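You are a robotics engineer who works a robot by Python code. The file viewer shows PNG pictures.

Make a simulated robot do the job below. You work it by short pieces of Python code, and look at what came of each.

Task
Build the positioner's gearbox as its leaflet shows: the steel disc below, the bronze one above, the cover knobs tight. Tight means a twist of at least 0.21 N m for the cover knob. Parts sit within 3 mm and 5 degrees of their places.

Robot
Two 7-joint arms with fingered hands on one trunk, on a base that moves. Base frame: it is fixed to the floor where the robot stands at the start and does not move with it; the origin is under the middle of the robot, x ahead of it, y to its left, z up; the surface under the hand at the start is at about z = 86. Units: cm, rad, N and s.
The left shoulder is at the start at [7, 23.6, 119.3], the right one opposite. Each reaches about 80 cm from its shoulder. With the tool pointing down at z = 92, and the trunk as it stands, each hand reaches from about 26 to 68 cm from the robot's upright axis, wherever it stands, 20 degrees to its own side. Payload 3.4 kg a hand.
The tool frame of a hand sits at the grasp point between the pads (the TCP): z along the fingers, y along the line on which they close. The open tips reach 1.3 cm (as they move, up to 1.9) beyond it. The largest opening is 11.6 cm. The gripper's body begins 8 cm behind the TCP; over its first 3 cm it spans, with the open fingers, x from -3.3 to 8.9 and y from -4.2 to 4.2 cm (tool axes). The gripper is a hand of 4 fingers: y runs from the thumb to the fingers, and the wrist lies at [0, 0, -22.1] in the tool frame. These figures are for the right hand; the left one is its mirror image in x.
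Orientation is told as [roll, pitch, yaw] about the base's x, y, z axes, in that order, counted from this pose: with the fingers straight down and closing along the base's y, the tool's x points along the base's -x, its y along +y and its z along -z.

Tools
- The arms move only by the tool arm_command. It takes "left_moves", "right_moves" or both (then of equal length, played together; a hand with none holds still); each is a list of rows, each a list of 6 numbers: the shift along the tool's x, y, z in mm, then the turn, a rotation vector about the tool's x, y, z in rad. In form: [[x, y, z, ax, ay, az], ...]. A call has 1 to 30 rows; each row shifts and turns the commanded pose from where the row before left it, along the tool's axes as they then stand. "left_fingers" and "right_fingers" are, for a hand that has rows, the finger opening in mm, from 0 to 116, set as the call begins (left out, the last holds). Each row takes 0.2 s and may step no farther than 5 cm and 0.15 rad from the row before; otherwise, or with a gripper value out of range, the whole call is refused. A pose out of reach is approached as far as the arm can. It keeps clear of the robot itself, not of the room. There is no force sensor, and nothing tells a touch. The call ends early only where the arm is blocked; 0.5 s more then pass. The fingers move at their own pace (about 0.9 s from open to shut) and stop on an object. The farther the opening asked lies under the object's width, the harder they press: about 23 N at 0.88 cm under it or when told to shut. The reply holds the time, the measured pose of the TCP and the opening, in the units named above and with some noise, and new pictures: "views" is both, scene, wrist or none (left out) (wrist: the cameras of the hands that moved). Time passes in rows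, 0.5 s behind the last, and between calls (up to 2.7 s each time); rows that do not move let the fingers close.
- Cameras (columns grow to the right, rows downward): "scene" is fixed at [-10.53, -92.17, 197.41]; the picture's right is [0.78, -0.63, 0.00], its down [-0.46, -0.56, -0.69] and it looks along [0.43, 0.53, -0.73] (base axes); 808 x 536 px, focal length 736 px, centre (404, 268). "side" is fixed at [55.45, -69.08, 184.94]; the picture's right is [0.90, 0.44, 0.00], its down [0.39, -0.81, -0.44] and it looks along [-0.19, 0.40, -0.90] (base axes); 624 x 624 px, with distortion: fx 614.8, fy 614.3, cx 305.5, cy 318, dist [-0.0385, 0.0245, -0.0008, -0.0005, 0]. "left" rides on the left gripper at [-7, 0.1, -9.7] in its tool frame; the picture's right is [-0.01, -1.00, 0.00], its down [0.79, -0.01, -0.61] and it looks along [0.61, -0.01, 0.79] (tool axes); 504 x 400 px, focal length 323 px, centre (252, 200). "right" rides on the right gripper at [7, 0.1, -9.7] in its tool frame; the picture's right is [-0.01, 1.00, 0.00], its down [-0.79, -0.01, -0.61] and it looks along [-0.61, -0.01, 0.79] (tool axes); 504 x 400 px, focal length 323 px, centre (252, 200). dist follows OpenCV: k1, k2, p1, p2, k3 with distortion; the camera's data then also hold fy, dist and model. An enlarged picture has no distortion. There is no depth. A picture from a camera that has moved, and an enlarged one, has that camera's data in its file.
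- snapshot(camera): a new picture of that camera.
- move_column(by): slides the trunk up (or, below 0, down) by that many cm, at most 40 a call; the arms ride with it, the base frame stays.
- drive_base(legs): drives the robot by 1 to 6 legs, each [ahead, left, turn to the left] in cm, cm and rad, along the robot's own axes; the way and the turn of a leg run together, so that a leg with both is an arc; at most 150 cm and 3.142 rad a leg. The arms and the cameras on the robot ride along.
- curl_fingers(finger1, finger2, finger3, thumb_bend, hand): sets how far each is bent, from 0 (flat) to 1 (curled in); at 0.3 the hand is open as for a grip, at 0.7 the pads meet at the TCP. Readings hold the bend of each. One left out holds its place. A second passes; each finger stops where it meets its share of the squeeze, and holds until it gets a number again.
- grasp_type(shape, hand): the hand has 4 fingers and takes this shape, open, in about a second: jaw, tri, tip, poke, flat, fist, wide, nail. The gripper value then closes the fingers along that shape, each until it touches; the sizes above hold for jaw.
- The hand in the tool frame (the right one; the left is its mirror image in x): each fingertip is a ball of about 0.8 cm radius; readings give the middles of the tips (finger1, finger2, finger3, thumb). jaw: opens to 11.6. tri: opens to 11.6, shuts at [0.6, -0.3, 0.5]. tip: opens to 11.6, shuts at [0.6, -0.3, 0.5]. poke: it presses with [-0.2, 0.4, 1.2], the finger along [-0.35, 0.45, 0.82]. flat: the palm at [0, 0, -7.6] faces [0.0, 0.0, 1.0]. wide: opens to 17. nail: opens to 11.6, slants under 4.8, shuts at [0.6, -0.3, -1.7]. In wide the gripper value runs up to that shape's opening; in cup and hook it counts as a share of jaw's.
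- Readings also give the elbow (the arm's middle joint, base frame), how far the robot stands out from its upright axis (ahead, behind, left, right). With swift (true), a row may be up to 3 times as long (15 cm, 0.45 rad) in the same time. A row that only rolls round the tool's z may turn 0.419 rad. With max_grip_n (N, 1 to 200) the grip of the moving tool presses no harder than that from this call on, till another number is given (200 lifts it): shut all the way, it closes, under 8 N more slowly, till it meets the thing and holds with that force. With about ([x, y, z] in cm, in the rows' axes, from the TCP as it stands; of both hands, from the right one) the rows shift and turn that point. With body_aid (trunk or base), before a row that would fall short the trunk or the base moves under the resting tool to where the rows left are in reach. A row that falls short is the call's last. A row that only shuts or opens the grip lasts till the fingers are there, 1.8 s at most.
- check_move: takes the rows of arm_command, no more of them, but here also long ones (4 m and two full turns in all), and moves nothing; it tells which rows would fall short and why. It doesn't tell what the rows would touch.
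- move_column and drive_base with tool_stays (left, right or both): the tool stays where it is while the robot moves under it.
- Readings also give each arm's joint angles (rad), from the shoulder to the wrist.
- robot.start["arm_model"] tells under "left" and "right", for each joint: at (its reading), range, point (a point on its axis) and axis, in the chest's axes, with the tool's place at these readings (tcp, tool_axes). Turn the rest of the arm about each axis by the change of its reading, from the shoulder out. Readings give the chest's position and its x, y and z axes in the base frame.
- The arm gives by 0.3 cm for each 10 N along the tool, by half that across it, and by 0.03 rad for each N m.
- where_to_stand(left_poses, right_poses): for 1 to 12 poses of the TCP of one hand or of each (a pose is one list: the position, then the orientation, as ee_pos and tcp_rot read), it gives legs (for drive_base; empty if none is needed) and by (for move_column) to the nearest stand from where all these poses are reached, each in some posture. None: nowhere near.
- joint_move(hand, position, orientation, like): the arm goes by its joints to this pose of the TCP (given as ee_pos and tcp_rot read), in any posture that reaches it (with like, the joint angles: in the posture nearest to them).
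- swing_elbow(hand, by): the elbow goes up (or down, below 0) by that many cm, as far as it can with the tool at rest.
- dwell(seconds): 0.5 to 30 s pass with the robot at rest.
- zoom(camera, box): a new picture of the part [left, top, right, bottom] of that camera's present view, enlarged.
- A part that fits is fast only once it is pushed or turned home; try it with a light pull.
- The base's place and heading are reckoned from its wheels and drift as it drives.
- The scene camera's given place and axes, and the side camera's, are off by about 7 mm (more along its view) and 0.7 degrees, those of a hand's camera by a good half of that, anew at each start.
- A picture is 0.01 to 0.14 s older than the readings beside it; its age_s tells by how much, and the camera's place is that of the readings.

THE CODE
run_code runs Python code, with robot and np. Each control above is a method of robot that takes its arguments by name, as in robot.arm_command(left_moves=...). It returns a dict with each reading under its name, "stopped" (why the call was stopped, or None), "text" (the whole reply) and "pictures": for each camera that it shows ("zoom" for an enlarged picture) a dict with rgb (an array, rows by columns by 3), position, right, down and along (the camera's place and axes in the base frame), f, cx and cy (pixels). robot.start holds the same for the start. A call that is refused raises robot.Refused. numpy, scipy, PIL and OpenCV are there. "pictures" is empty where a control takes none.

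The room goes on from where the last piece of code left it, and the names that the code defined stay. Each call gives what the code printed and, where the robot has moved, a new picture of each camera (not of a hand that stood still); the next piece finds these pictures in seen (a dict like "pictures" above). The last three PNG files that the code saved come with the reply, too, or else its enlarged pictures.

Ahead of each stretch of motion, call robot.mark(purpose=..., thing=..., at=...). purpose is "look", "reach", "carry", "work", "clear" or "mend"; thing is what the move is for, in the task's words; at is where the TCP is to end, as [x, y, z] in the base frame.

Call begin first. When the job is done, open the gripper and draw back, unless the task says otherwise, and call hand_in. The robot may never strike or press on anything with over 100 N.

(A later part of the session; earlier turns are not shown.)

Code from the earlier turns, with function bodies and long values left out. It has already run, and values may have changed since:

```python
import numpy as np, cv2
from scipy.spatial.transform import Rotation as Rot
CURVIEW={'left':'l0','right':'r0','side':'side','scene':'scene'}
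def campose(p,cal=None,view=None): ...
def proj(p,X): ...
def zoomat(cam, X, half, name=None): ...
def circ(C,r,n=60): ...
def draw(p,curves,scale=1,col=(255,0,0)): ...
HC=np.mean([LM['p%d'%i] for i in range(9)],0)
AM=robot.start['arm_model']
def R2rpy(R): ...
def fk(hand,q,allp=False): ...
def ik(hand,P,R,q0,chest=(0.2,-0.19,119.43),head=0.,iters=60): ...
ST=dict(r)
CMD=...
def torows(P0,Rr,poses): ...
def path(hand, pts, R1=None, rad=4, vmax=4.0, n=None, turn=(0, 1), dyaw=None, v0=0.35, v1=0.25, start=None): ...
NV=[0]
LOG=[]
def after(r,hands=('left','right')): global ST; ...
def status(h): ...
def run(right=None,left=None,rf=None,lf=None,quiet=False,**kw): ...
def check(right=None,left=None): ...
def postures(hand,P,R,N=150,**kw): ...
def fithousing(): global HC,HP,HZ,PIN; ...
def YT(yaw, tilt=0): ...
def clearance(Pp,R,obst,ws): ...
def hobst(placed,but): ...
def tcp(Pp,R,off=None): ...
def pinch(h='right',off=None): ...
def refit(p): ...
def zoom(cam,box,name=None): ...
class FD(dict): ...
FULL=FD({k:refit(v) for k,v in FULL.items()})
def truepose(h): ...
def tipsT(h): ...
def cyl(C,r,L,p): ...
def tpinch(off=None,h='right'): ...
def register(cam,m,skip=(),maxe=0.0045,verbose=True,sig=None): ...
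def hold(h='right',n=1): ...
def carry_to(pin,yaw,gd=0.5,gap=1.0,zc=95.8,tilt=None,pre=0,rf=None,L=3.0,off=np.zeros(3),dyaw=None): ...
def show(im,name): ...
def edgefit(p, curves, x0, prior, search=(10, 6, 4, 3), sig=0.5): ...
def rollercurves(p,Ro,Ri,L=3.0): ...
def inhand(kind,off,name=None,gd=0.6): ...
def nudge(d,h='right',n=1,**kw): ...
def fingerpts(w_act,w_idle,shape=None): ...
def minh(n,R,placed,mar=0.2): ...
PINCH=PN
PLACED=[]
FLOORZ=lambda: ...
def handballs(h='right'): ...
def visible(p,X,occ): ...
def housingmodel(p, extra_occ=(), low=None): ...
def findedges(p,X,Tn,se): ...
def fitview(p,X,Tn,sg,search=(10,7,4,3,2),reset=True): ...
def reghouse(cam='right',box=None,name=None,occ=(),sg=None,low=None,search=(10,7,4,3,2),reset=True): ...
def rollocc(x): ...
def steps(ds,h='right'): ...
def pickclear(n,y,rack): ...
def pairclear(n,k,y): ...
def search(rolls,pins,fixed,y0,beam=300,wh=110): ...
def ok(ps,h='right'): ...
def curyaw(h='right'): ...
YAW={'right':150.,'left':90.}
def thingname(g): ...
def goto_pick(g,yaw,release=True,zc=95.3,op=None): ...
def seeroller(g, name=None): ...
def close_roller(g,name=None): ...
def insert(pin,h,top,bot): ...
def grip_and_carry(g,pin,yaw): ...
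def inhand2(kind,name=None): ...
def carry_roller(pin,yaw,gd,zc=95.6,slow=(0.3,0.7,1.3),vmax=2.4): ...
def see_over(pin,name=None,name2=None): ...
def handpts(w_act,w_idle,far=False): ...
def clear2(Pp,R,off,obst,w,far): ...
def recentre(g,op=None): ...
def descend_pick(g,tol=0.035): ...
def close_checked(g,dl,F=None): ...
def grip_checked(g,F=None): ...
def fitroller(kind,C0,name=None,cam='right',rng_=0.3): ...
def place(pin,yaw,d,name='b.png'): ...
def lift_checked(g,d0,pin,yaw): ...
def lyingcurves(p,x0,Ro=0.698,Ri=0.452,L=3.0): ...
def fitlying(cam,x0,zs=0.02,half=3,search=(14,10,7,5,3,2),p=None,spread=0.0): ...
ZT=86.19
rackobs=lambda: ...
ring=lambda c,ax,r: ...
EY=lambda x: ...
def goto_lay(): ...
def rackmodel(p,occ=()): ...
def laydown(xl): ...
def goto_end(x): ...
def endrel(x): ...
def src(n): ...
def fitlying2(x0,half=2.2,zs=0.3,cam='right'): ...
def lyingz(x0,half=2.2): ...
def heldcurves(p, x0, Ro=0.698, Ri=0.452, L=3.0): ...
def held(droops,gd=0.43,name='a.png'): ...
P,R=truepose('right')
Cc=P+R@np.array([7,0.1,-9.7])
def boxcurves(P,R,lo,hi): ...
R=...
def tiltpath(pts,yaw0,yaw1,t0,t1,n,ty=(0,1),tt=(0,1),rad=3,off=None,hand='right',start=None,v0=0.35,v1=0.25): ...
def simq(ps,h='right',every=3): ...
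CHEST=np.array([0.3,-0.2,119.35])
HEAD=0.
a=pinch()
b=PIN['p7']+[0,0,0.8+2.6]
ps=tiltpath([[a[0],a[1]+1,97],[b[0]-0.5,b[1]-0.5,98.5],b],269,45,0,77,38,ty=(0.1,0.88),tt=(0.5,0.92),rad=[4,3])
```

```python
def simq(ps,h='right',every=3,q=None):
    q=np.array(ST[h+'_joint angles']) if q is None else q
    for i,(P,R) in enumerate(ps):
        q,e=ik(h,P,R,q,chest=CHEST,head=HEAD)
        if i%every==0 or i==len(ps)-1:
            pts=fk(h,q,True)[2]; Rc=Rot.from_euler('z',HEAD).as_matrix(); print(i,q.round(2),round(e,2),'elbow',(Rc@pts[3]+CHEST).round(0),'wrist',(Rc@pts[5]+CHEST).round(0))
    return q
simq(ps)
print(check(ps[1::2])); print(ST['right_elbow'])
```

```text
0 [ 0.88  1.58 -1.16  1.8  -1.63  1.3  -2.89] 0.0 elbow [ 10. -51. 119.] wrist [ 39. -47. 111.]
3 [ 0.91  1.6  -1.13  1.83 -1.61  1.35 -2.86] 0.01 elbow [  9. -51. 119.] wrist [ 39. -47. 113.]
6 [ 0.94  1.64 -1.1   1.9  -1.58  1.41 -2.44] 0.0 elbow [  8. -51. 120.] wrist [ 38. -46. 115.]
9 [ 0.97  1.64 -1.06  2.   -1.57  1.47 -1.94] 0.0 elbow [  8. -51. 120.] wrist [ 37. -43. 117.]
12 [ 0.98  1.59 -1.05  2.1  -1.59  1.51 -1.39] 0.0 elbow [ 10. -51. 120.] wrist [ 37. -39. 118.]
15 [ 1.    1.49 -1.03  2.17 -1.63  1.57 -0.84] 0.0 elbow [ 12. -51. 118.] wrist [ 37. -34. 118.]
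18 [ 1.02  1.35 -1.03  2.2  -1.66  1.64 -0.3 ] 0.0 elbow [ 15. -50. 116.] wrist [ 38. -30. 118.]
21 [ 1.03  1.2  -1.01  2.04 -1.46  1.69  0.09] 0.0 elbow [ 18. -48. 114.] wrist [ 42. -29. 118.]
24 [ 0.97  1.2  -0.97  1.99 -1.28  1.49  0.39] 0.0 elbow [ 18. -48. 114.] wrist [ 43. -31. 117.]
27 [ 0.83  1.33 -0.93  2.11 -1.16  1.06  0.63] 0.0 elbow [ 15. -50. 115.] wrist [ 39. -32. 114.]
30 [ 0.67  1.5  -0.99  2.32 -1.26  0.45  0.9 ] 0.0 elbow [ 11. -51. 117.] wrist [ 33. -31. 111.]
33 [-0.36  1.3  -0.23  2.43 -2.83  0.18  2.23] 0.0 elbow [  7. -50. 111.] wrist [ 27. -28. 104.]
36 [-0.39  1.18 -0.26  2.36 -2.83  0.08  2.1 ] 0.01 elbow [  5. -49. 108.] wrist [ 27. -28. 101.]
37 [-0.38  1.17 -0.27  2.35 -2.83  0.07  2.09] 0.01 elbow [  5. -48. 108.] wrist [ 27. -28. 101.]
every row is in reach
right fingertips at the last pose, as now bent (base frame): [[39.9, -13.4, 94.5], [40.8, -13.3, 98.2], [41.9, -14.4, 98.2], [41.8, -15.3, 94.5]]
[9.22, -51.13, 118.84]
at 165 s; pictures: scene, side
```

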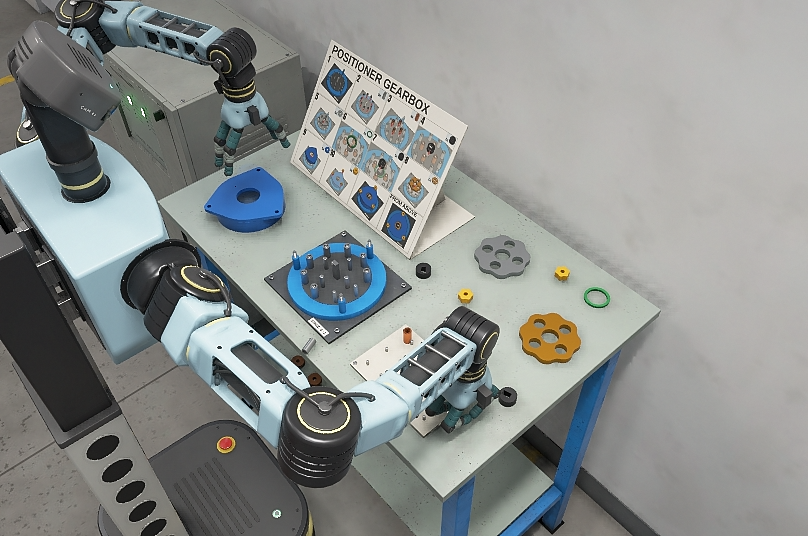

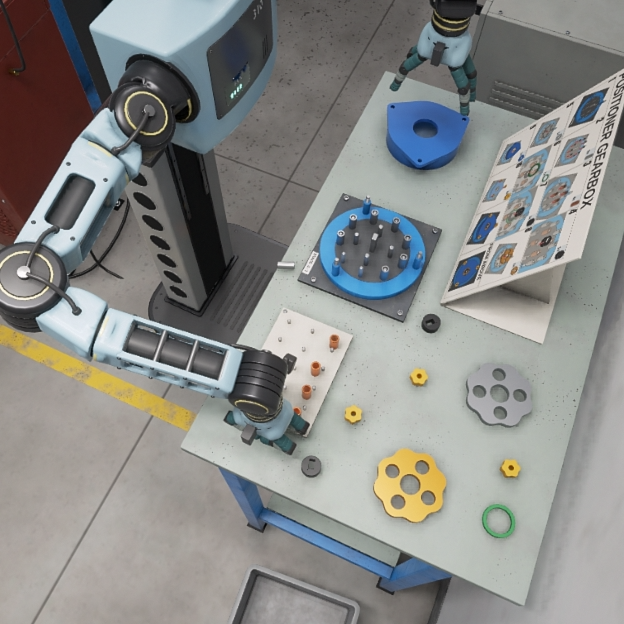

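```python
a=pinch(); b=PIN['p6']+[0,0,0.9+2.6]
ps=tiltpath([[a[0],a[1]+1,97],[b[0]-0.4,b[1]-1.0,98.8],b],269,64,0,77,36,ty=(0.1,0.85),tt=(0.5,0.92),rad=[4,3])
simq(ps)
print(check(ps[1::2]))
rows=np.array(torows(*CMD['right'],ps)); print(np.linalg.norm(rows[:,:3],axis=1).round(0),np.linalg.norm(rows[:,3:],axis=1).round(3))
print([ (P+R@np.array([9.3,0,-10.5])).round(1).tolist() for P,R in ps[18::3]])
```

```text
0 [ 0.88  1.58 -1.16  1.8  -1.63  1.3  -2.89] 0.0 elbow [ 10. -51. 119.] wrist [ 39. -47. 111.]
3 [ 0.91  1.6  -1.13  1.84 -1.61  1.36 -2.83] 0.01 elbow [  9. -51. 119.] wrist [ 39. -47. 113.]
6 [ 0.95  1.65 -1.09  1.91 -1.57  1.42 -2.4 ] 0.0 elbow [  8. -51. 120.] wrist [ 38. -46. 116.]
9 [ 0.97  1.65 -1.06  2.04 -1.57  1.48 -1.87] 0.0 elbow [  8. -51. 120.] wrist [ 37. -42. 118.]
12 [ 0.98  1.6  -1.04  2.16 -1.59  1.51 -1.31] 0.0 elbow [  9. -51. 120.] wrist [ 36. -37. 118.]
15 [ 1.    1.5  -1.03  2.25 -1.62  1.57 -0.74] 0.0 elbow [ 12. -51. 118.] wrist [ 36. -32. 118.]
18 [ 1.02  1.32 -1.02  2.22 -1.58  1.68 -0.21] 0.0 elbow [ 16. -50. 116.] wrist [ 37. -28. 118.]
21 [ 1.01  1.22 -1.    2.09 -1.36  1.64  0.16] 0.0 elbow [ 18. -48. 115.] wrist [ 41. -28. 118.]
24 [ 0.92  1.28 -0.97  2.11 -1.18  1.35  0.43] 0.0 elbow [ 16. -49. 115.] wrist [ 40. -30. 116.]
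27 [ 0.76  1.46 -0.97  2.27 -1.06  0.83  0.59] 0.0 elbow [ 12. -51. 117.] wrist [ 35. -31. 113.]
30 [ 0.59  1.58 -1.11  2.43 -0.85  0.2   0.38] 0.02 elbow [  9. -51. 118.] wrist [ 29. -30. 107.]
33 [ 0.45  1.51 -1.13  2.32  0.27  0.28 -0.88] 0.02 elbow [ 10. -51. 116.] wrist [ 28. -31. 102.]
35 [ 0.43  1.48 -1.14  2.3   0.27  0.28 -0.9 ] 0.0 elbow [ 10. -51. 115.] wrist [ 28. -31. 101.]
every row is in reach
right fingertips at the last pose, as now bent (base frame): [[35.6, -12.4, 94.6], [36.5, -12.0, 98.3], [37.8, -12.7, 98.3], [38.0, -13.6, 94.6]]
[ 5.  6.  7.  8. 10. 11. 12. 13. 15. 16. 16. 16. 16. 16. 16. 16. 16. 16. 17. 17. 17. 17. 16. 16. 16. 15. 13. 12. 10.  8.  6.  5.  5.  6.  5.  4.] [0.    0.    0.    0.053 0.133 0.133 0.133 0.133 0.133 0.133 0.133 0.133 0.133 0.133 0.133 0.133 0.133 0.133 0.16  0.16  0.16  0.16  0.16  0.16  0.16  0.16
 0.16  0.16  0.16  0.16  0.119 0.089 0.089 0.011 0.    0.   ]
[[44.7, -32.2, 106.0], [43.5, -32.0, 103.8], [40.1, -30.9, 101.2], [35.4, -27.9, 98.4], [31.8, -23.9, 94.1], [32.3, -22.5, 90.2]]
at 165 s; pictures: scene, side
```

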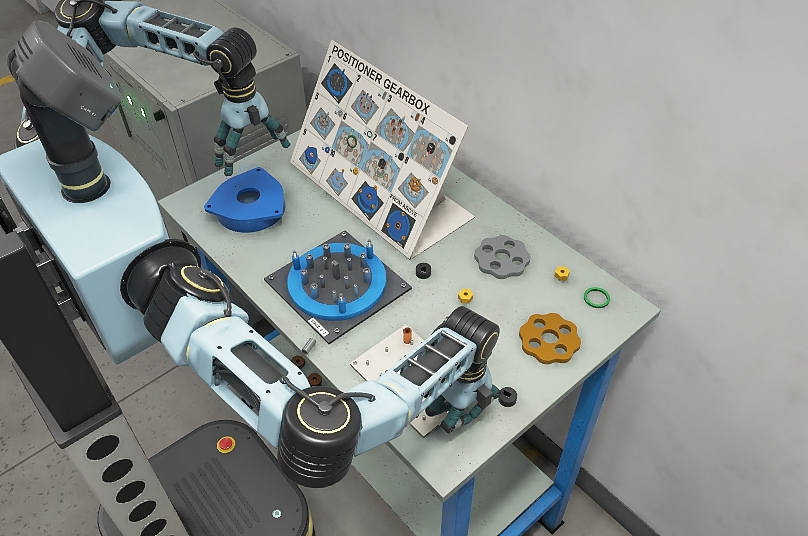

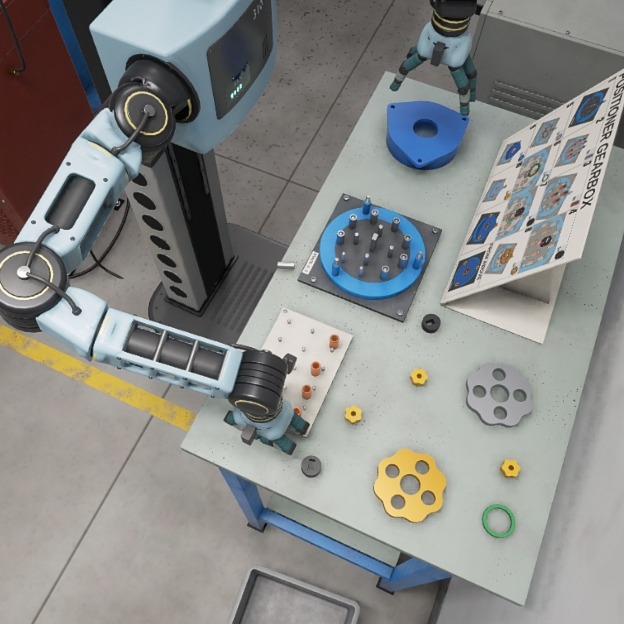

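```python
ps=tiltpath([[a[0],a[1]+1,97],[b[0]+0.2,b[1]-1.0,98.8],b],269,108,0,77,30,ty=(0.1,0.88),tt=(0.36,0.93),rad=[4,3])
simq(ps)
print(check(ps))
rows=np.array(torows(*CMD['right'],ps)); print(np.linalg.norm(rows[:,:3],axis=1).round(0),np.linalg.norm(rows[:,3:],axis=1).round(3))
print([ (P+R@np.array([9.3,0,-10.5])).round(1).tolist() for P,R in ps[11::3]])
print([ (P+R@PINCH).round(1).tolist() for P,R in ps[2::3]])
for az in(104,108,112): print([round(clearance(PIN['p6']+[0,0,h-0.4],YT(az,77),hobst(PLACED,'p6'),[(1.05,-.3),(1.8,1.8)]),2) for h in(1.2,1.6,2.0,2.6)])
```

```text
0 [ 0.88  1.58 -1.16  1.81 -1.63  1.31 -2.89] 0.0 elbow [ 10. -51. 119.] wrist [ 39. -47. 111.]
3 [ 0.92  1.61 -1.12  1.85 -1.6   1.37 -2.76] 0.0 elbow [  9. -51. 120.] wrist [ 38. -47. 114.]
6 [ 0.96  1.65 -1.07  1.95 -1.57  1.46 -2.33] 0.0 elbow [  8. -51. 120.] wrist [ 38. -44. 117.]
9 [ 0.98  1.61 -1.05  2.1  -1.58  1.5  -1.79] 0.0 elbow [  9. -51. 120.] wrist [ 37. -39. 118.]
12 [ 1.02  1.36 -1.02  2.1  -1.6   1.79 -1.21] 0.0 elbow [ 15. -50. 117.] wrist [ 40. -32. 118.]
15 [ 1.18  1.13 -1.18  1.94 -1.41  1.94 -0.72] 0.0 elbow [ 21. -47. 115.] wrist [ 44. -28. 117.]
18 [ 1.16  1.   -1.17  1.78 -1.17  1.92 -0.34] 0.0 elbow [ 23. -45. 114.] wrist [ 48. -27. 116.]
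21 [ 1.08  0.99 -1.15  1.73 -0.95  1.72 -0.07] 0.0 elbow [ 23. -45. 112.] wrist [ 48. -28. 113.]
24 [ 0.91  1.09 -1.1   1.81 -0.76  1.38  0.03] 0.0 elbow [ 20. -47. 111.] wrist [ 45. -30. 109.]
27 [ 0.72  1.11 -1.08  1.79 -0.57  1.22 -0.15] 0.0 elbow [ 18. -47. 110.] wrist [ 43. -32. 102.]
29 [ 0.71  1.1  -1.09  1.77 -0.58  1.22 -0.17] 0.0 elbow [ 18. -47. 109.] wrist [ 43. -32. 101.]
every row is in reach
right fingertips at the last pose, as now bent (base frame): [[35.5, -13.5, 94.6], [35.8, -12.6, 98.3], [37.2, -12.1, 98.3], [38.1, -12.7, 94.6]]
[ 6.  8.  9. 11. 12. 14. 16. 18. 18. 18. 18. 18. 19. 19. 19. 19. 20. 20. 20. 19. 19. 18. 17. 14. 12.  9.  7.  6.  6.  5.] [0.    0.    0.    0.12  0.12  0.12  0.12  0.12  0.12  0.12  0.121 0.143 0.143 0.143 0.143 0.143 0.143 0.143 0.143 0.143 0.143 0.143 0.143 0.143 0.143 0.143
 0.092 0.071 0.    0.   ]
[[45.5, -30.9, 105.6], [47.7, -28.7, 103.7], [48.3, -27.5, 101.6], [46.8, -26.5, 99.2], [43.5, -25.0, 96.6], [40.2, -23.6, 91.9], [40.0, -22.8, 89.3]]
[[38.7, -44.9, 92.1], [38.7, -43.8, 95.5], [38.5, -39.6, 97.3], [38.2, -34.7, 97.6], [37.9, -29.8, 97.9], [37.7, -24.8, 98.2], [37.4, -19.9, 98.5], [37.1, -15.7, 98.5], [36.9, -13.6, 96.4], [36.8, -13.2, 94.6]]
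[np.float64(0.34), np.float64(0.71), np.float64(1.08), np.float64(1.28)]
[np.float64(0.48), np.float64(0.83), np.float64(1.05), np.float64(1.14)]
[np.float64(0.38), np.float64(0.73), np.float64(0.89), np.float64(1.0)]
at 165 s; pictures: scene, side
```

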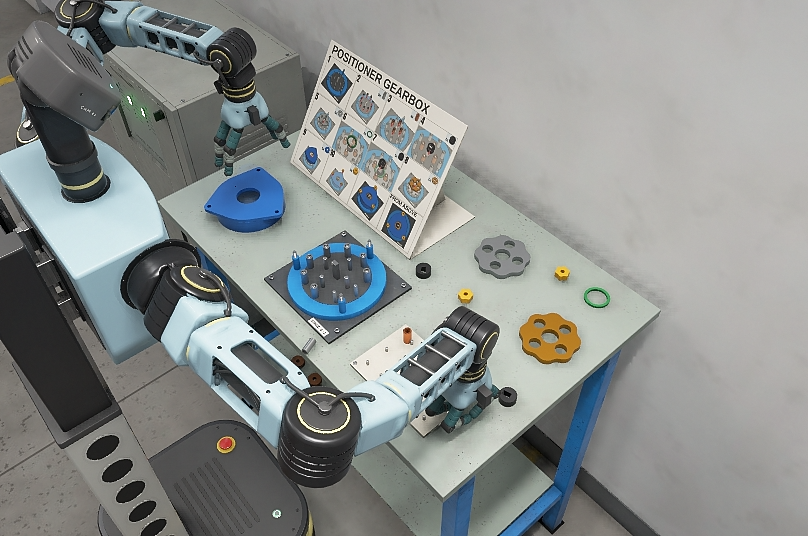

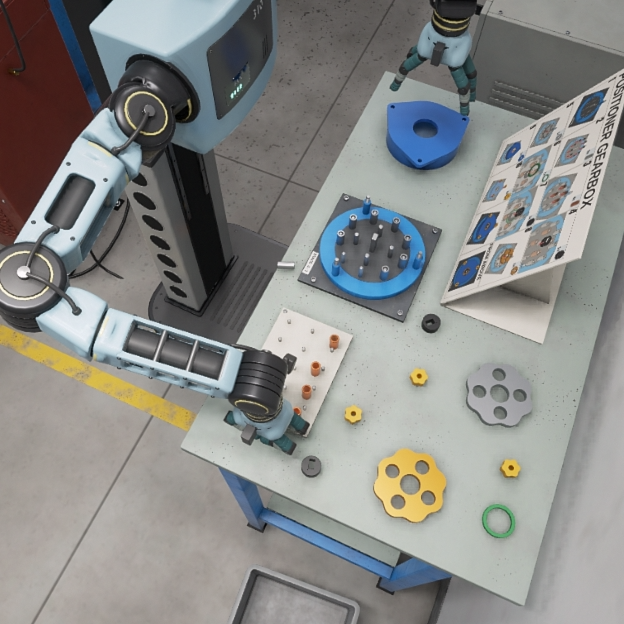

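```python
robot.mark(purpose='carry',thing='grey roller',at=tcp(PIN['p6']+[0,0,1.1],YT(108,77)).tolist())
run(ps,rf=0,max_grip_n=1.3); YAW['right']=108
def heldT(droops,gd=0.4,name='a.png',off=0.14):
    # fit the held roller in the tool frame (droop counted from tool x toward tool z)
    P,R=truepose('right'); d0=np.radians(np.mean(droops))
    p=zoomat('right',P+R@(PINCH+1.1*np.array([np.cos(d0),0,np.sin(d0)])),2.3); o,_=campose(p); best=None
    Ro,Ri,L=0.698,0.452,3.0
    def axis(x): return R@np.array([np.cos(x[3])*np.cos(x[4]),np.sin(x[3])*np.cos(x[4]),np.sin(x[4])])
    def mk(x0):
        a0=axis(x0); C0=P+R@x0[:3]+a0*L/2; al=(o-C0)@a0; sg=np.sign(al); face=abs(al)>L/2+0.2*np.sqrt(((o-C0)**2).sum()-al*al)
        def f(x):
            a=axis(x); C=P+R@x[:3]+a*L/2; ax=sg*a
            h=(o-C)-ax*((o-C)@ax); dist=np.linalg.norm(h); h/=dist; s=np.cross(ax,h); be=np.arccos(Ro/dist)
            ring=lambda c,r,a0,a1,n:c+r*(np.outer(np.cos(np.linspace(a0,a1,n)),h)+np.outer(np.sin(np.linspace(a0,a1,n)),s))
            t=np.linspace(-0.5,1.35,16)[:,None]; out=[C+a*t+Ro*(np.cos(be)*h+np.sin(be)*s),C+a*t+Ro*(np.cos(be)*h-np.sin(be)*s),ring(C-ax*(L/2-0.02),Ro-0.02,-1.2,1.2,14),ring(C+ax*(L/2),Ro-0.045,-1.2,1.2,14)]
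            if face: out+=[ring(C+ax*L/2,Ri,0,2*np.pi,24),ring(C+ax*L/2,Ro-0.045,np.pi-1.2,np.pi+1.2,12)]
            return out
        return f
    for dr in np.radians(droops):
        a=np.array([np.cos(dr),0,np.sin(dr)]); n=np.array([np.sin(dr),0,-np.cos(dr)])
        for g in (gd-0.1,gd,gd+0.1):
            x0=np.r_[PINCH-a*g-off*n,0,dr]; f=mk(x0)
            x,e,inl=edgefit(p,f,x0,np.array([.3,.3,.3,.1,.2]),search=(10,7,5,3,2))
            if best is None or inl-0.2*e>best[2]-0.2*best[1]: best=(x,e,inl,f)
    x,e,inl,f=best; a=R.T@axis(x); d=PINCH-x[:3]; n=np.array([np.sin(x[4]),0,-np.cos(x[4])])
    print('t',ST['clock'],'droop',round(np.degrees(x[4]),1),'skew',round(np.degrees(x[3]),1),'gd',round(d@a,3),'off',round(d@n,3),'side',round(d[1],3),'fit',round(e,2),round(inl,2))
    if name: show(draw(p,f(x),1),name)
    return x[:3],x[:3]+3*a,inl
tT,bT,inl=heldT([5,11,17,25])
```

```text
right t 171.8 pos [ 36.36 -10.97  96.09] rpy [0.002, -1.345, 1.884] err [0.17 0.16 0.04] [0.001 0.001 0.001] w 0.72 stop None
   tips [[1.92, 1.39, -1.71], [-1.83, 0.76, -1.82], [-1.95, -0.63, -1.8], [1.88, -1.3, -1.75]] q [0.817, 1.121, -1.222, 1.78, -0.527, 1.19, -0.199] chest [0.38, -0.19, 119.36]
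t 171.8 droop 16.2 skew -1.0 gd 0.346 off 0.161 side -0.019 fit 0.14 0.97
at 172 s; pictures: scene, right, side, a.png
```

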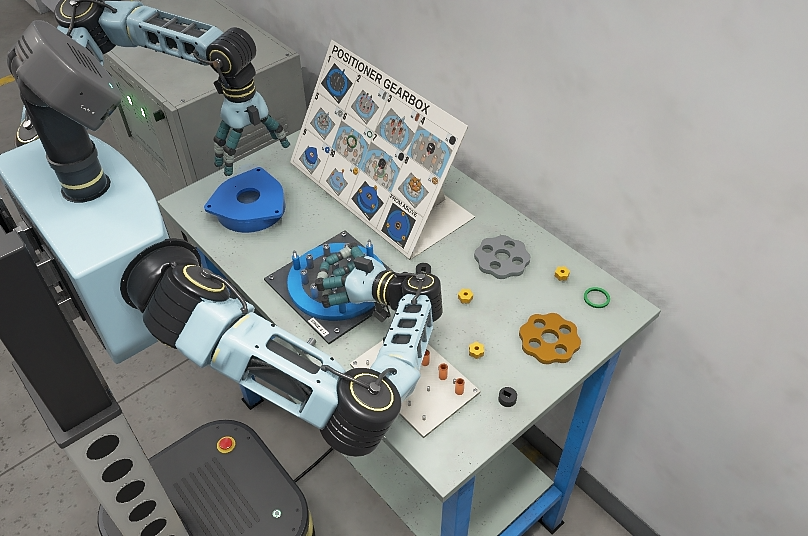

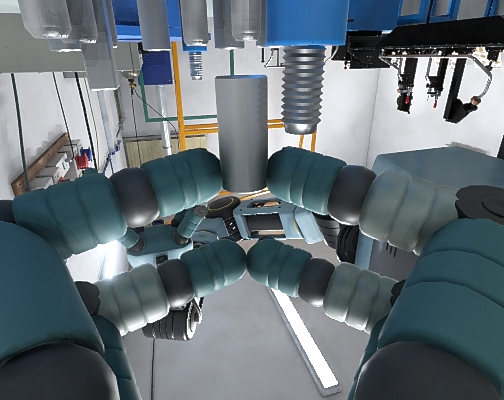

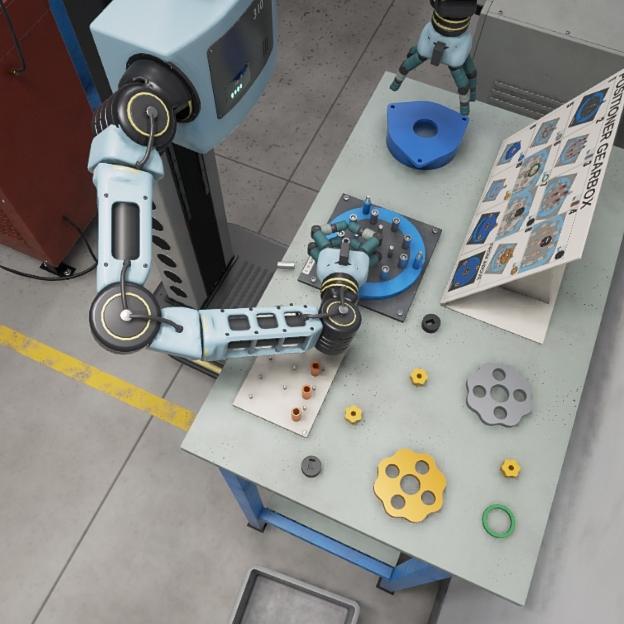

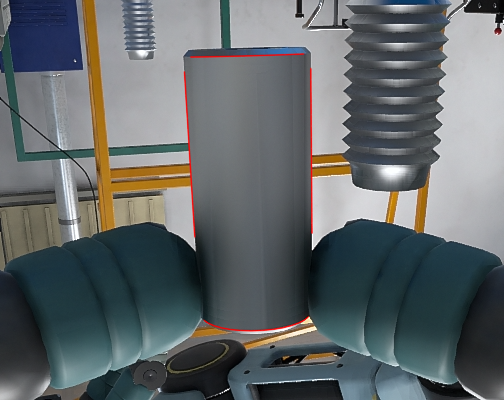

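```python
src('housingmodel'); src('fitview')
P,R=truepose('right'); top=P+R@tT; bot=P+R@bT; print(top-PIN['p6'],bot-PIN['p6'])
p,X,own,r_,w=reghouse('right',[60,0,360,238],'a.png',[(top+(bot-top)*t,0.8) for t in np.linspace(0,1,8)],sg=[.15,.15,.15,.004,.004,.004])
P,R=truepose('right'); top=P+R@tT; bot=P+R@bT; print(top-PIN['p6'],bot-PIN['p6'])
r=robot.snapshot(camera='left'); after(r)
pl=zoomat('left',PIN['p6']+[0,0,0.5],4); show(pl['rgb'],'b.png')
```

```text
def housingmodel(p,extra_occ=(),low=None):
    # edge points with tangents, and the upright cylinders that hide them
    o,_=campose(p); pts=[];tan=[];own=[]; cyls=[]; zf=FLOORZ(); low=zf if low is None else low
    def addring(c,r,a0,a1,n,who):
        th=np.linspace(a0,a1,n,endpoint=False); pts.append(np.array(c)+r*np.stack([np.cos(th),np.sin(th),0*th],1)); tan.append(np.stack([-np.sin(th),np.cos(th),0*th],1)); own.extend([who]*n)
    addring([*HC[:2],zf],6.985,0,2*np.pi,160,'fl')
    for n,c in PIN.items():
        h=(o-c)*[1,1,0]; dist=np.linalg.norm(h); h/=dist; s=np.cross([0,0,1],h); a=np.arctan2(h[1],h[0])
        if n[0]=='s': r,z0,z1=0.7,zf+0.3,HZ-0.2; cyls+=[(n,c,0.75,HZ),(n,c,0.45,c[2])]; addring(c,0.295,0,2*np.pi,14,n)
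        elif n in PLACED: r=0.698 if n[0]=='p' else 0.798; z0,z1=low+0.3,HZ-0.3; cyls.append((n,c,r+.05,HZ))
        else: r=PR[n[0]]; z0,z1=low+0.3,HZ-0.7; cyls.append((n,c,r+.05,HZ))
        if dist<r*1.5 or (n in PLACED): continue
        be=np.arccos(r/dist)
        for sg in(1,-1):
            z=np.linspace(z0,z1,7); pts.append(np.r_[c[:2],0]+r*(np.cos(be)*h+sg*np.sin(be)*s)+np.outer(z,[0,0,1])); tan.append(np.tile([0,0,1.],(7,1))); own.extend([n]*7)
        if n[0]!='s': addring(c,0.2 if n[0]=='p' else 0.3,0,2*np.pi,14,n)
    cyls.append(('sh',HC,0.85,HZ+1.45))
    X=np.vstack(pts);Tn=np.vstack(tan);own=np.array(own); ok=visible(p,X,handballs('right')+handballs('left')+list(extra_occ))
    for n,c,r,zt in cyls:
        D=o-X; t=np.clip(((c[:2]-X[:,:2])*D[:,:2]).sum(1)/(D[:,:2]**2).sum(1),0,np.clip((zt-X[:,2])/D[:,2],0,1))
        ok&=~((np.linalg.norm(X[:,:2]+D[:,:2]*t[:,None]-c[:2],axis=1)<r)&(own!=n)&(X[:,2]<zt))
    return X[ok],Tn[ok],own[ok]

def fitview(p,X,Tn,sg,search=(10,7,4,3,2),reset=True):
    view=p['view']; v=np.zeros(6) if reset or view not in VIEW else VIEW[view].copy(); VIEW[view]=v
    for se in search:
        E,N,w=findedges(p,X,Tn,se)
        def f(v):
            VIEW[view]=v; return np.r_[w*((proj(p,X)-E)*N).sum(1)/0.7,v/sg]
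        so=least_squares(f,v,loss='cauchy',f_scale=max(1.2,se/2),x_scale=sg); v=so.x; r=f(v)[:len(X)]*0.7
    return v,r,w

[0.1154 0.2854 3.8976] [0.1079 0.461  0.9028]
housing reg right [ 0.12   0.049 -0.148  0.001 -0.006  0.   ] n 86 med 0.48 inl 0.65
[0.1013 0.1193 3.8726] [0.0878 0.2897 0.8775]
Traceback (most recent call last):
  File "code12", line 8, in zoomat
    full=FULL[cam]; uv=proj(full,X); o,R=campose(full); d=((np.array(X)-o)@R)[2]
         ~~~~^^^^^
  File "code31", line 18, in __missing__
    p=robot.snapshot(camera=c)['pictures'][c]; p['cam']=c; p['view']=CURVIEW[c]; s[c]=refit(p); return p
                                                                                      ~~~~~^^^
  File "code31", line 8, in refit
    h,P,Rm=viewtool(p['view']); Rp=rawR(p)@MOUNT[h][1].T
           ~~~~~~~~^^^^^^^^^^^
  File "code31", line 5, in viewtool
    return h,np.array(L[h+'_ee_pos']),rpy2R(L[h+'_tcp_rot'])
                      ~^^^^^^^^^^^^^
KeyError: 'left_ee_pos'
at 172 s; pictures: a.png
```

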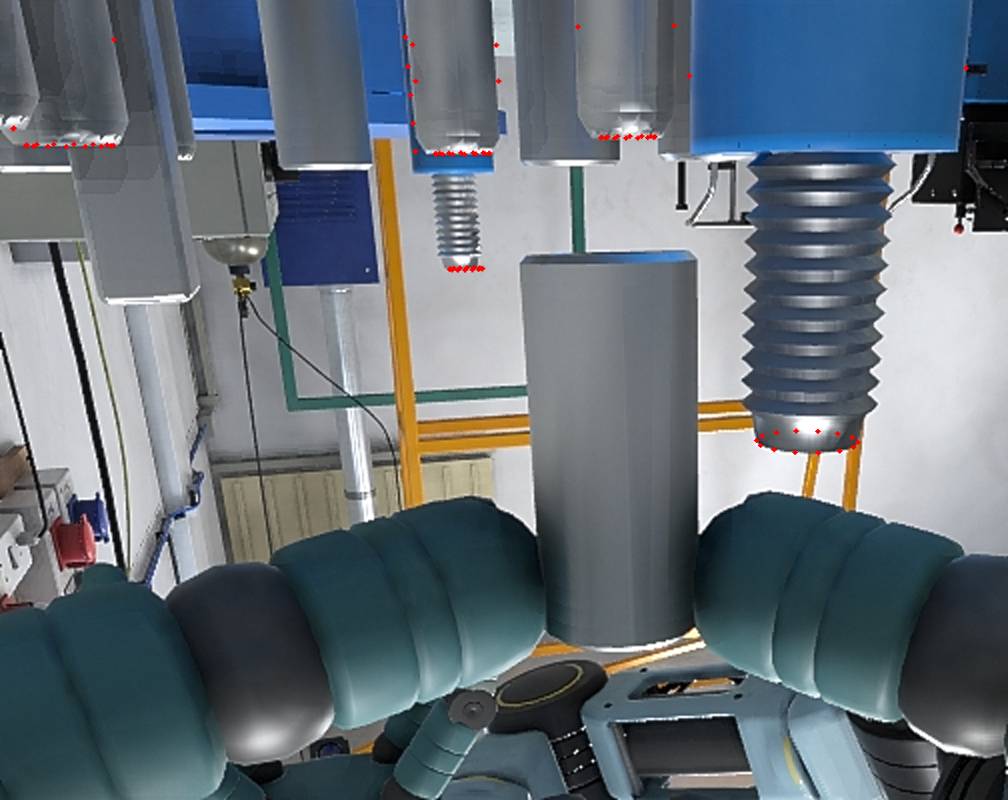

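```python
LOG.pop(); NV[0]-=1; ST=dict(LOG[-1]); CURVIEW['left']='l%d'%NV[0]; CURVIEW['right']='r%d'%NV[0]; FULL.pop('left',None); FULL.pop('right',None)
P,R=truepose('right'); top=P+R@tT; bot=P+R@bT; print(top-PIN['p6'],bot-PIN['p6'])
occ=[(top+(bot-top)*t,0.8) for t in np.linspace(0,1,8)]
uv=proj(FULL['left'],HC*[1,1,0]+[0,0,90] if len(HC)==3 else np.r_[HC,90]); print(uv)
p,X,own,r_,w=reghouse('left',[uv[0]-95,uv[1]-75,uv[0]+95,uv[1]+75],'a.png',occ,sg=[.2,.2,.2,.004,.004,.004])
def sidecurves(p,top,bot,Ro=0.698,t0=0.35,t1=0.93):
    o,_=campose(p); a=(bot-top)/np.linalg.norm(bot-top); C=(top+bot)/2; h=(o-C)-a*((o-C)@a); dist=np.linalg.norm(h); h/=dist; s=np.cross(a,h); be=np.arccos(Ro/dist)
    t=np.linspace(t0,t1,12)[:,None]; L=top+(bot-top)*t
    th=np.linspace(-1.2,1.2,14)
    return [L+Ro*(np.cos(be)*h+np.sin(be)*s),L+Ro*(np.cos(be)*h-np.sin(be)*s),bot-a*0.03+(Ro-0.01)*(np.outer(np.cos(th),h)+np.outer(np.sin(th),s))]
pl=zoomat('left',PIN['p6']+[0,0,1.0],3); show(draw(pl,sidecurves(pl,top,bot)+[circ(PIN['p6'],0.2)],1),'b.png')
```

```text
[0.1013 0.1193 3.8726] [0.0878 0.2897 0.8775]
[255.4347 290.4374]
housing reg left [ 0.018  0.059 -0.005  0.002 -0.001  0.001] n 308 med 0.34 inl 0.86
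at 172 s; pictures: a.png, b.png
```

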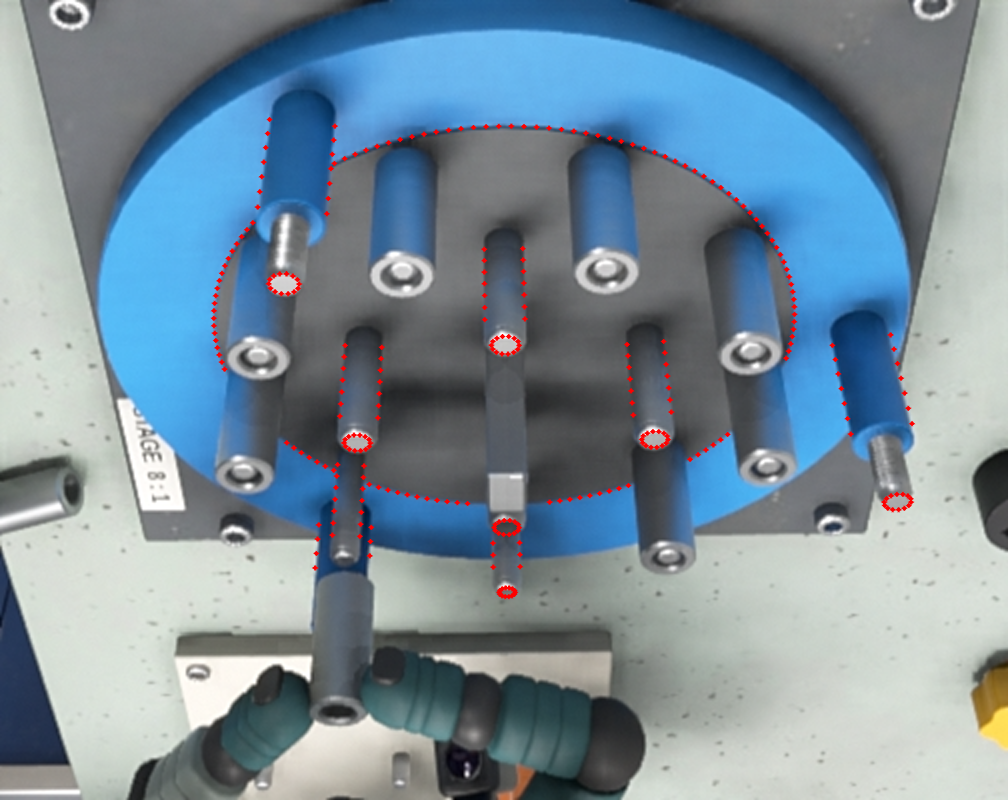

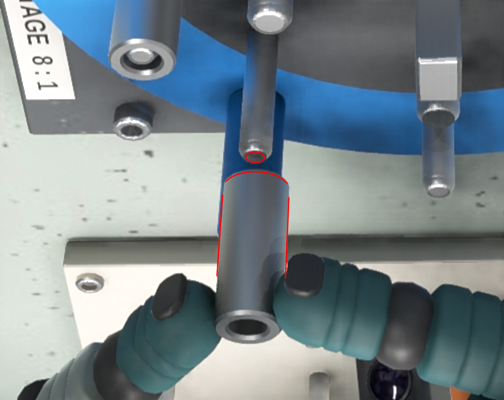

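```python
def tilt_insert(pin,tT,bT,yaw,t0,t1,h):
    P,R=truepose('right'); Pc,Rc=CMD['right']; R1=YT(yaw,t1); D=R1@Rc.T; Pp=P+R@PINCH
    top=Pp+D@R@(tT-PINCH); bot=Pp+D@R@(bT-PINCH); print('after turn',(top-PIN[pin]).round(2),(bot-PIN[pin]).round(2))
    c=-(0.8*bot+0.2*top-PIN[pin])*[1,1,0]; dz=top[2]-HZ-h; a=pinch()
    zs=[0.1,0.3,0.7,1.2]
    while dz-zs[-1]>0.7: zs.append(zs[-1]+0.55)
    zs=[z for z in zs if z<dz-0.15]+[dz]
    run([(a+c+[0,0,-z]-R1@PINCH,R1) for z in zs])
tilt_insert('p6',tT,bT,108,77,74.3,1.6)
tT2,bT2,inl=heldT([12,16,20],gd=0.35)
pl=zoomat('left',PIN['p6']+[0,0,0.0],3); show(pl['rgb'],'b.png')
```

```text
after turn [0.1  0.14 3.87] [0.13 0.17 0.87]
right t 173.4 pos [ 36.05 -11.09  93.78] rpy [0.015, -1.298, 1.869] err [0.01 0.14 0.11] [-0.     0.004 -0.002] w 0.72 stop None
   tips [[1.92, 1.39, -1.71], [-1.83, 0.76, -1.82], [-1.95, -0.63, -1.8], [1.88, -1.3, -1.75]] q [0.801, 1.108, -1.243, 1.765, -0.581, 1.171, -0.209] chest [0.39, -0.19, 119.36]
t 173.4 droop 15.7 skew -4.0 gd 0.359 off 0.159 side -0.023 fit 0.17 0.67
at 173 s; pictures: scene, right, side, a.png, b.png
```

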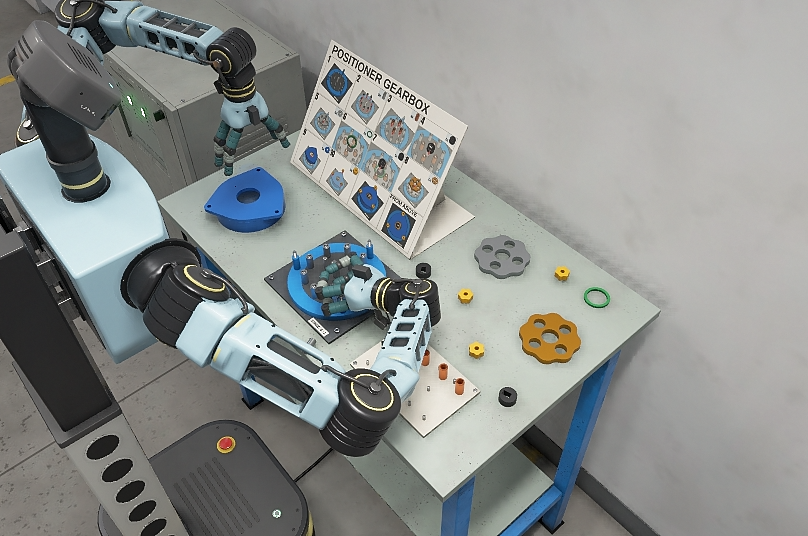

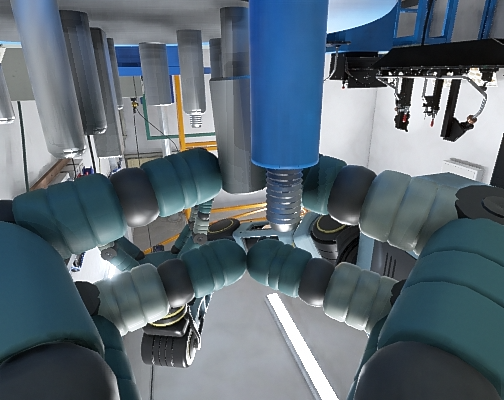

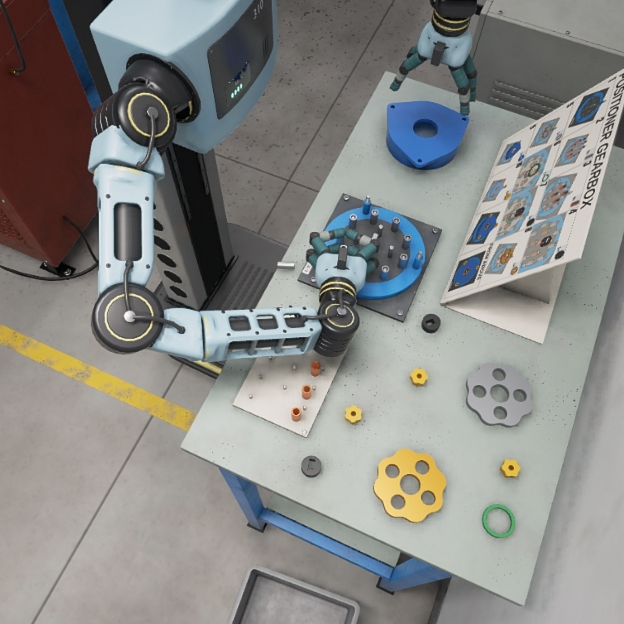

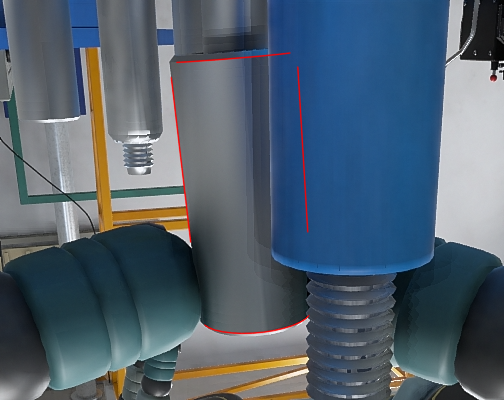

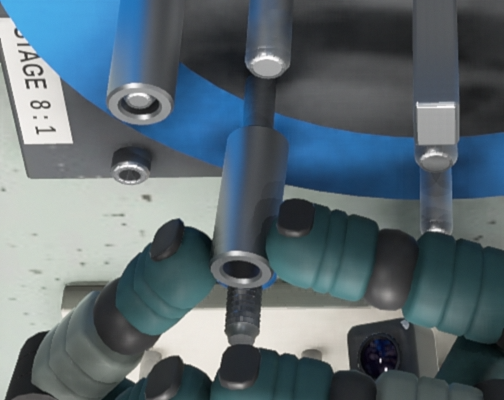

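```python
PLACED.append('p6')
uv=proj(FULL['left'],np.r_[HC[:2],90])
p,X,own,r_,w=reghouse('left',[uv[0]-95,uv[1]-75,uv[0]+95,uv[1]+75],None,[(PIN['p6']+[0,0,z],0.8) for z in np.arange(-2,2,.5)],sg=[.2,.2,.2,.004,.004,.004])
x0=np.array([27.5,-17.8,ZT+0.7,np.radians(17)]); ims=[]
for cam in('left','side'):
    x2,im=fitlying(cam,x0,zs=0.02,half=4,spread=0.25); show(im,{'left':'a.png','side':'b.png'}[cam])
    if cam=='left': xl2=x2
ax=np.array([np.cos(xl2[3]),np.sin(xl2[3]),0]); E2=xl2[:3]-ax*1.0+[0,0,0.2]; print(E2)
for T in(0,-10,-20,-30):
    R=YT(180+np.degrees(xl2[3]),T); po=postures('right',tcp(E2,R),R,N=30); print(T,len(po),po[0] if po else None)
```

```text
housing reg left [ 0.021  0.036 -0.017  0.001 -0.001 -0.   ] n 283 med 0.32 inl 0.86
left [ 27.612 -17.063  86.882   0.398] 22.8 0.45 0.89
side [ 27.507 -17.756  86.888   0.407] 23.3 0.22 0.88
[ 26.6899 -17.4504  87.0825]
0 0 None
-10 0 None
-20 0 None
-30 0 None
at 173 s; pictures: a.png, b.png
```

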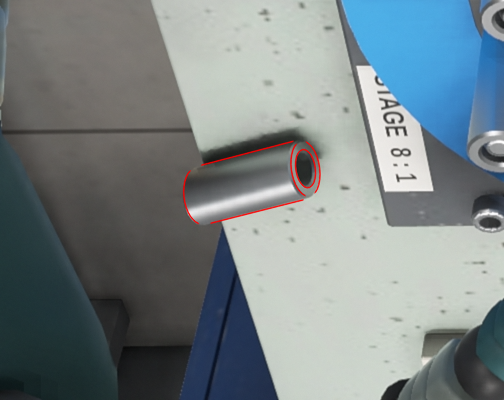

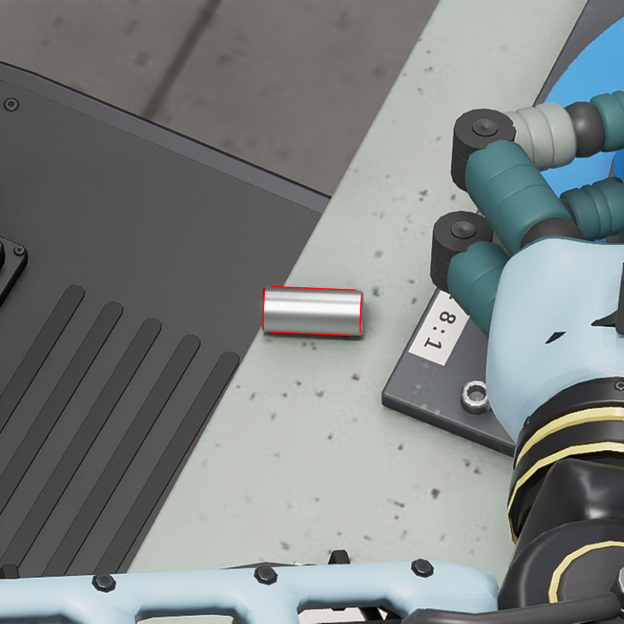

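```python
E2=np.array([26.6,-17.95,86.9]); q0=np.array([1.0,1.5,-1.03,2.25,-1.6,1.5,-1.8])
for dz in(6,9,12,15):
    for T in(-10,-20,-30):
        R=YT(203,T); q,e=ik('right',tcp(E2,R),R,q0,chest=CHEST+[0,0,dz]); print(dz,T,q.round(2),round(e,2))
R=YT(203,-20); print(robot.where_to_stand(right_poses=[list(tcp(E2,R))+list(R2rpy(R))]).get('text'))
print(ST['chest'] if 'chest' in ST else [k for k in ST if not k.startswith(('left','right'))])
```

```text
6 -10 [ 0.76  1.2  -1.67  2.48 -2.59  1.23 -0.52] 0.34
6 -20 [ 1.24  1.25 -2.06  2.43 -2.37  0.99 -0.59] 4.77
6 -30 [ 1.53  1.72 -2.52  2.33 -1.93  0.29 -1.57] 9.14
9 -10 [ 0.52  1.17 -1.5   2.4  -2.68  1.2  -0.57] 0.0
9 -20 [ 1.74  1.18 -2.55  2.29 -2.11  0.73 -0.74] 8.54
9 -30 [-0.99  1.04 -0.09  2.15 -1.98  0.29 -1.92] 8.55
12 -10 [ 0.46  1.12 -1.5   2.3  -2.74  1.15 -0.58] 0.0
12 -20 [ 1.02  1.25 -1.95  2.18 -2.21  0.71 -0.89] 7.21
12 -30 [-0.61  1.14 -0.43  2.04 -1.99  0.3  -1.8 ] 8.49
15 -10 [ 0.42  1.07 -1.51  2.19 -2.78  1.09 -0.58] 0.0
15 -20 [ 0.05  1.26 -1.03  2.07 -2.24  0.64 -1.18] 7.32
15 -30 [-0.86  0.81 -0.24  1.96 -1.96  0.24 -2.19] 7.43
legs: []
by: 10.0
['stopped', 'text', 'clock', 'trunk travel left (down, up)', 'robot x, y, heading', 'stands out', 'chest position', 'chest axes', 'pictures']
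at 173 s; pictures: scene, side
```

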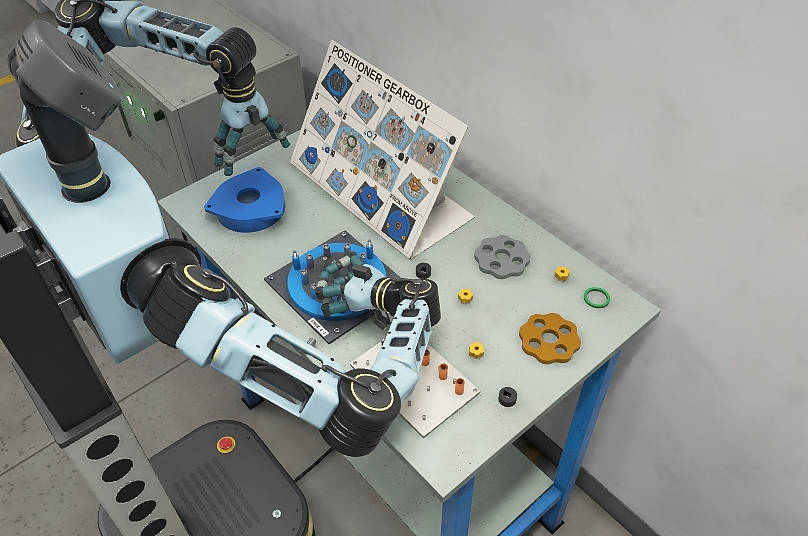

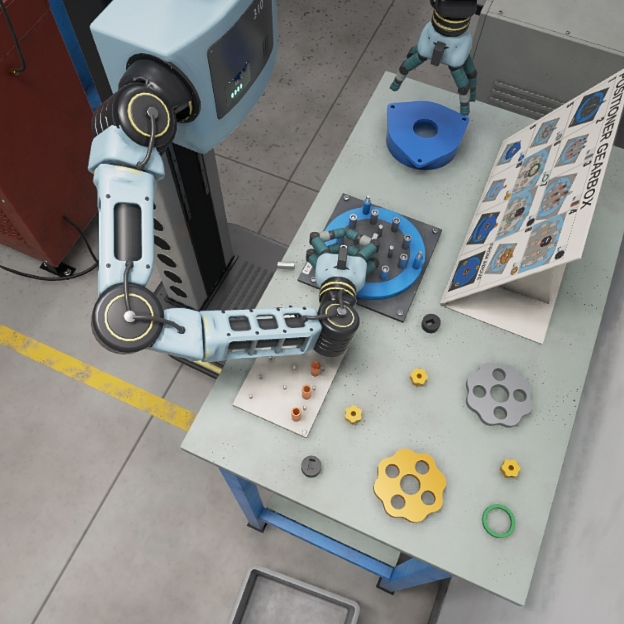

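```python
robot.mark(purpose='clear',thing='grey roller',at=(CMD['right'][0]+[0,0,10]).tolist())
run(hold(),rf=23,quiet=True)
z0=ST['chest position'][2]
r=robot.move_column(by=10); after(r); print(r['stopped'],ST['chest position'],ST['trunk travel left (down, up)'])
for h in CMD: CMD[h]=(CMD[h][0]+[0,0,10.],CMD[h][1]); status(h)
CHEST=np.array([0.3,-0.2,129.35])
a=pinch()
for T in(0,-10,-20):
    ps=tiltpath([[E2[0]+2,E2[1]-1,97],E2+[0,0,2.5]],108,203,74.3,T,19,ty=(0.0,0.9),tt=(0,0.85),rad=[5]); print(T); simq(ps,every=6); print(check(ps).split('\n')[0], check(ps+[(ps[-1][0]-[0,0,2.5],ps[-1][1])]).split('\n')[0])
```

```text
None [0.42, -0.01, 129.45] [-80.0, 14.0]
right t 176.1 pos [ 36.02 -11.13 103.56] rpy [0.019, -1.298, 1.869] err [-0.02  0.1  -0.11] [-0.     0.005  0.002] w 2.39 stop None
   tips [[1.92, 1.97, -1.79], [-1.9, 1.89, -1.78], [-1.88, -1.88, -1.8], [1.99, -2.0, -1.72]] q [0.791, 1.103, -1.236, 1.759, -0.588, 1.173, -0.211] chest [0.42, -0.01, 129.45]
left t 176.1 pos [ 39.89  17.01 114.71] rpy [-0.003, 0.003, 1.573] err [-0.11  0.01 -0.29] [-0.003 -0.003  0.002] w 11.6 stop None
   tips [[-1.89, 6.61, 0.47], [1.81, 6.52, 0.55], [1.91, -6.64, 0.52], [-1.85, -6.55, 0.53]] q [2.019, 0.915, -1.812, 2.093, -1.281, 1.536, 1.143] chest [0.42, -0.01, 129.45]
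0
0 [ 0.85  1.07 -1.26  1.74 -0.68  1.25 -0.17] 0.0 elbow [ 19. -46. 120.] wrist [ 44. -30. 111.]
6 [ 1.05  1.01 -1.4   1.92 -1.19  1.5  -0.16] 0.0 elbow [ 22. -45. 121.] wrist [ 42. -23. 116.]
12 [ 1.02  1.06 -1.59  2.3  -1.86  1.46 -0.32] 0.0 elbow [ 21. -46. 121.] wrist [ 31. -18. 114.]
18 [ 0.93  1.1  -1.77  2.38 -2.35  1.29 -0.55] 0.0 elbow [ 19. -47. 120.] wrist [ 25. -19. 110.]
every row is in reach every row is in reach
-10
0 [ 0.86  1.07 -1.26  1.75 -0.69  1.24 -0.16] 0.0 elbow [ 19. -46. 120.] wrist [ 44. -30. 111.]
6 [ 1.06  1.03 -1.41  1.98 -1.25  1.48 -0.12] 0.0 elbow [ 22. -46. 122.] wrist [ 41. -23. 116.]
12 [ 1.01  1.1  -1.64  2.39 -2.05  1.41 -0.24] 0.0 elbow [ 20. -47. 121.] wrist [ 28. -18. 114.]
18 [ 0.89  1.18 -1.84  2.45 -2.63  1.17 -0.46] 0.0 elbow [ 17. -48. 121.] wrist [ 22. -20. 109.]
every row is in reach every row is in reach
-20
0 [ 0.86  1.08 -1.26  1.75 -0.7   1.24 -0.15] 0.0 elbow [ 19. -46. 120.] wrist [ 44. -30. 111.]
6 [ 1.08  1.04 -1.42  2.04 -1.32  1.45 -0.06] 0.0 elbow [ 22. -46. 122.] wrist [ 40. -22. 117.]
12 [ 1.    1.14 -1.7   2.48 -2.26  1.38 -0.15] 0.0 elbow [ 19. -47. 122.] wrist [ 25. -18. 114.]
18 [ 0.14  1.24 -1.16  2.47 -2.84  1.1  -0.62] 0.95 elbow [ 10. -49. 118.] wrist [ 20. -22. 108.]
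right hand would fall short: row 15, 16 (row 15: joint 4 at its end (1 is at the shoulder); short by 1.0 cm and 0.14 rad; another posture of the arm reaches the last pose; with body_aid the robot looks for a place from which the rows are in reach) right hand would fall short: row 15, 16 (row 15: joint 4 at its end (1 is at the shoulder); short by 1.0 cm and 0.14 rad; another posture of the arm reaches the last pose; with body_aid the robot looks for a place from which the rows are in reach)
at 176 s; pictures: scene, right, left, side
```

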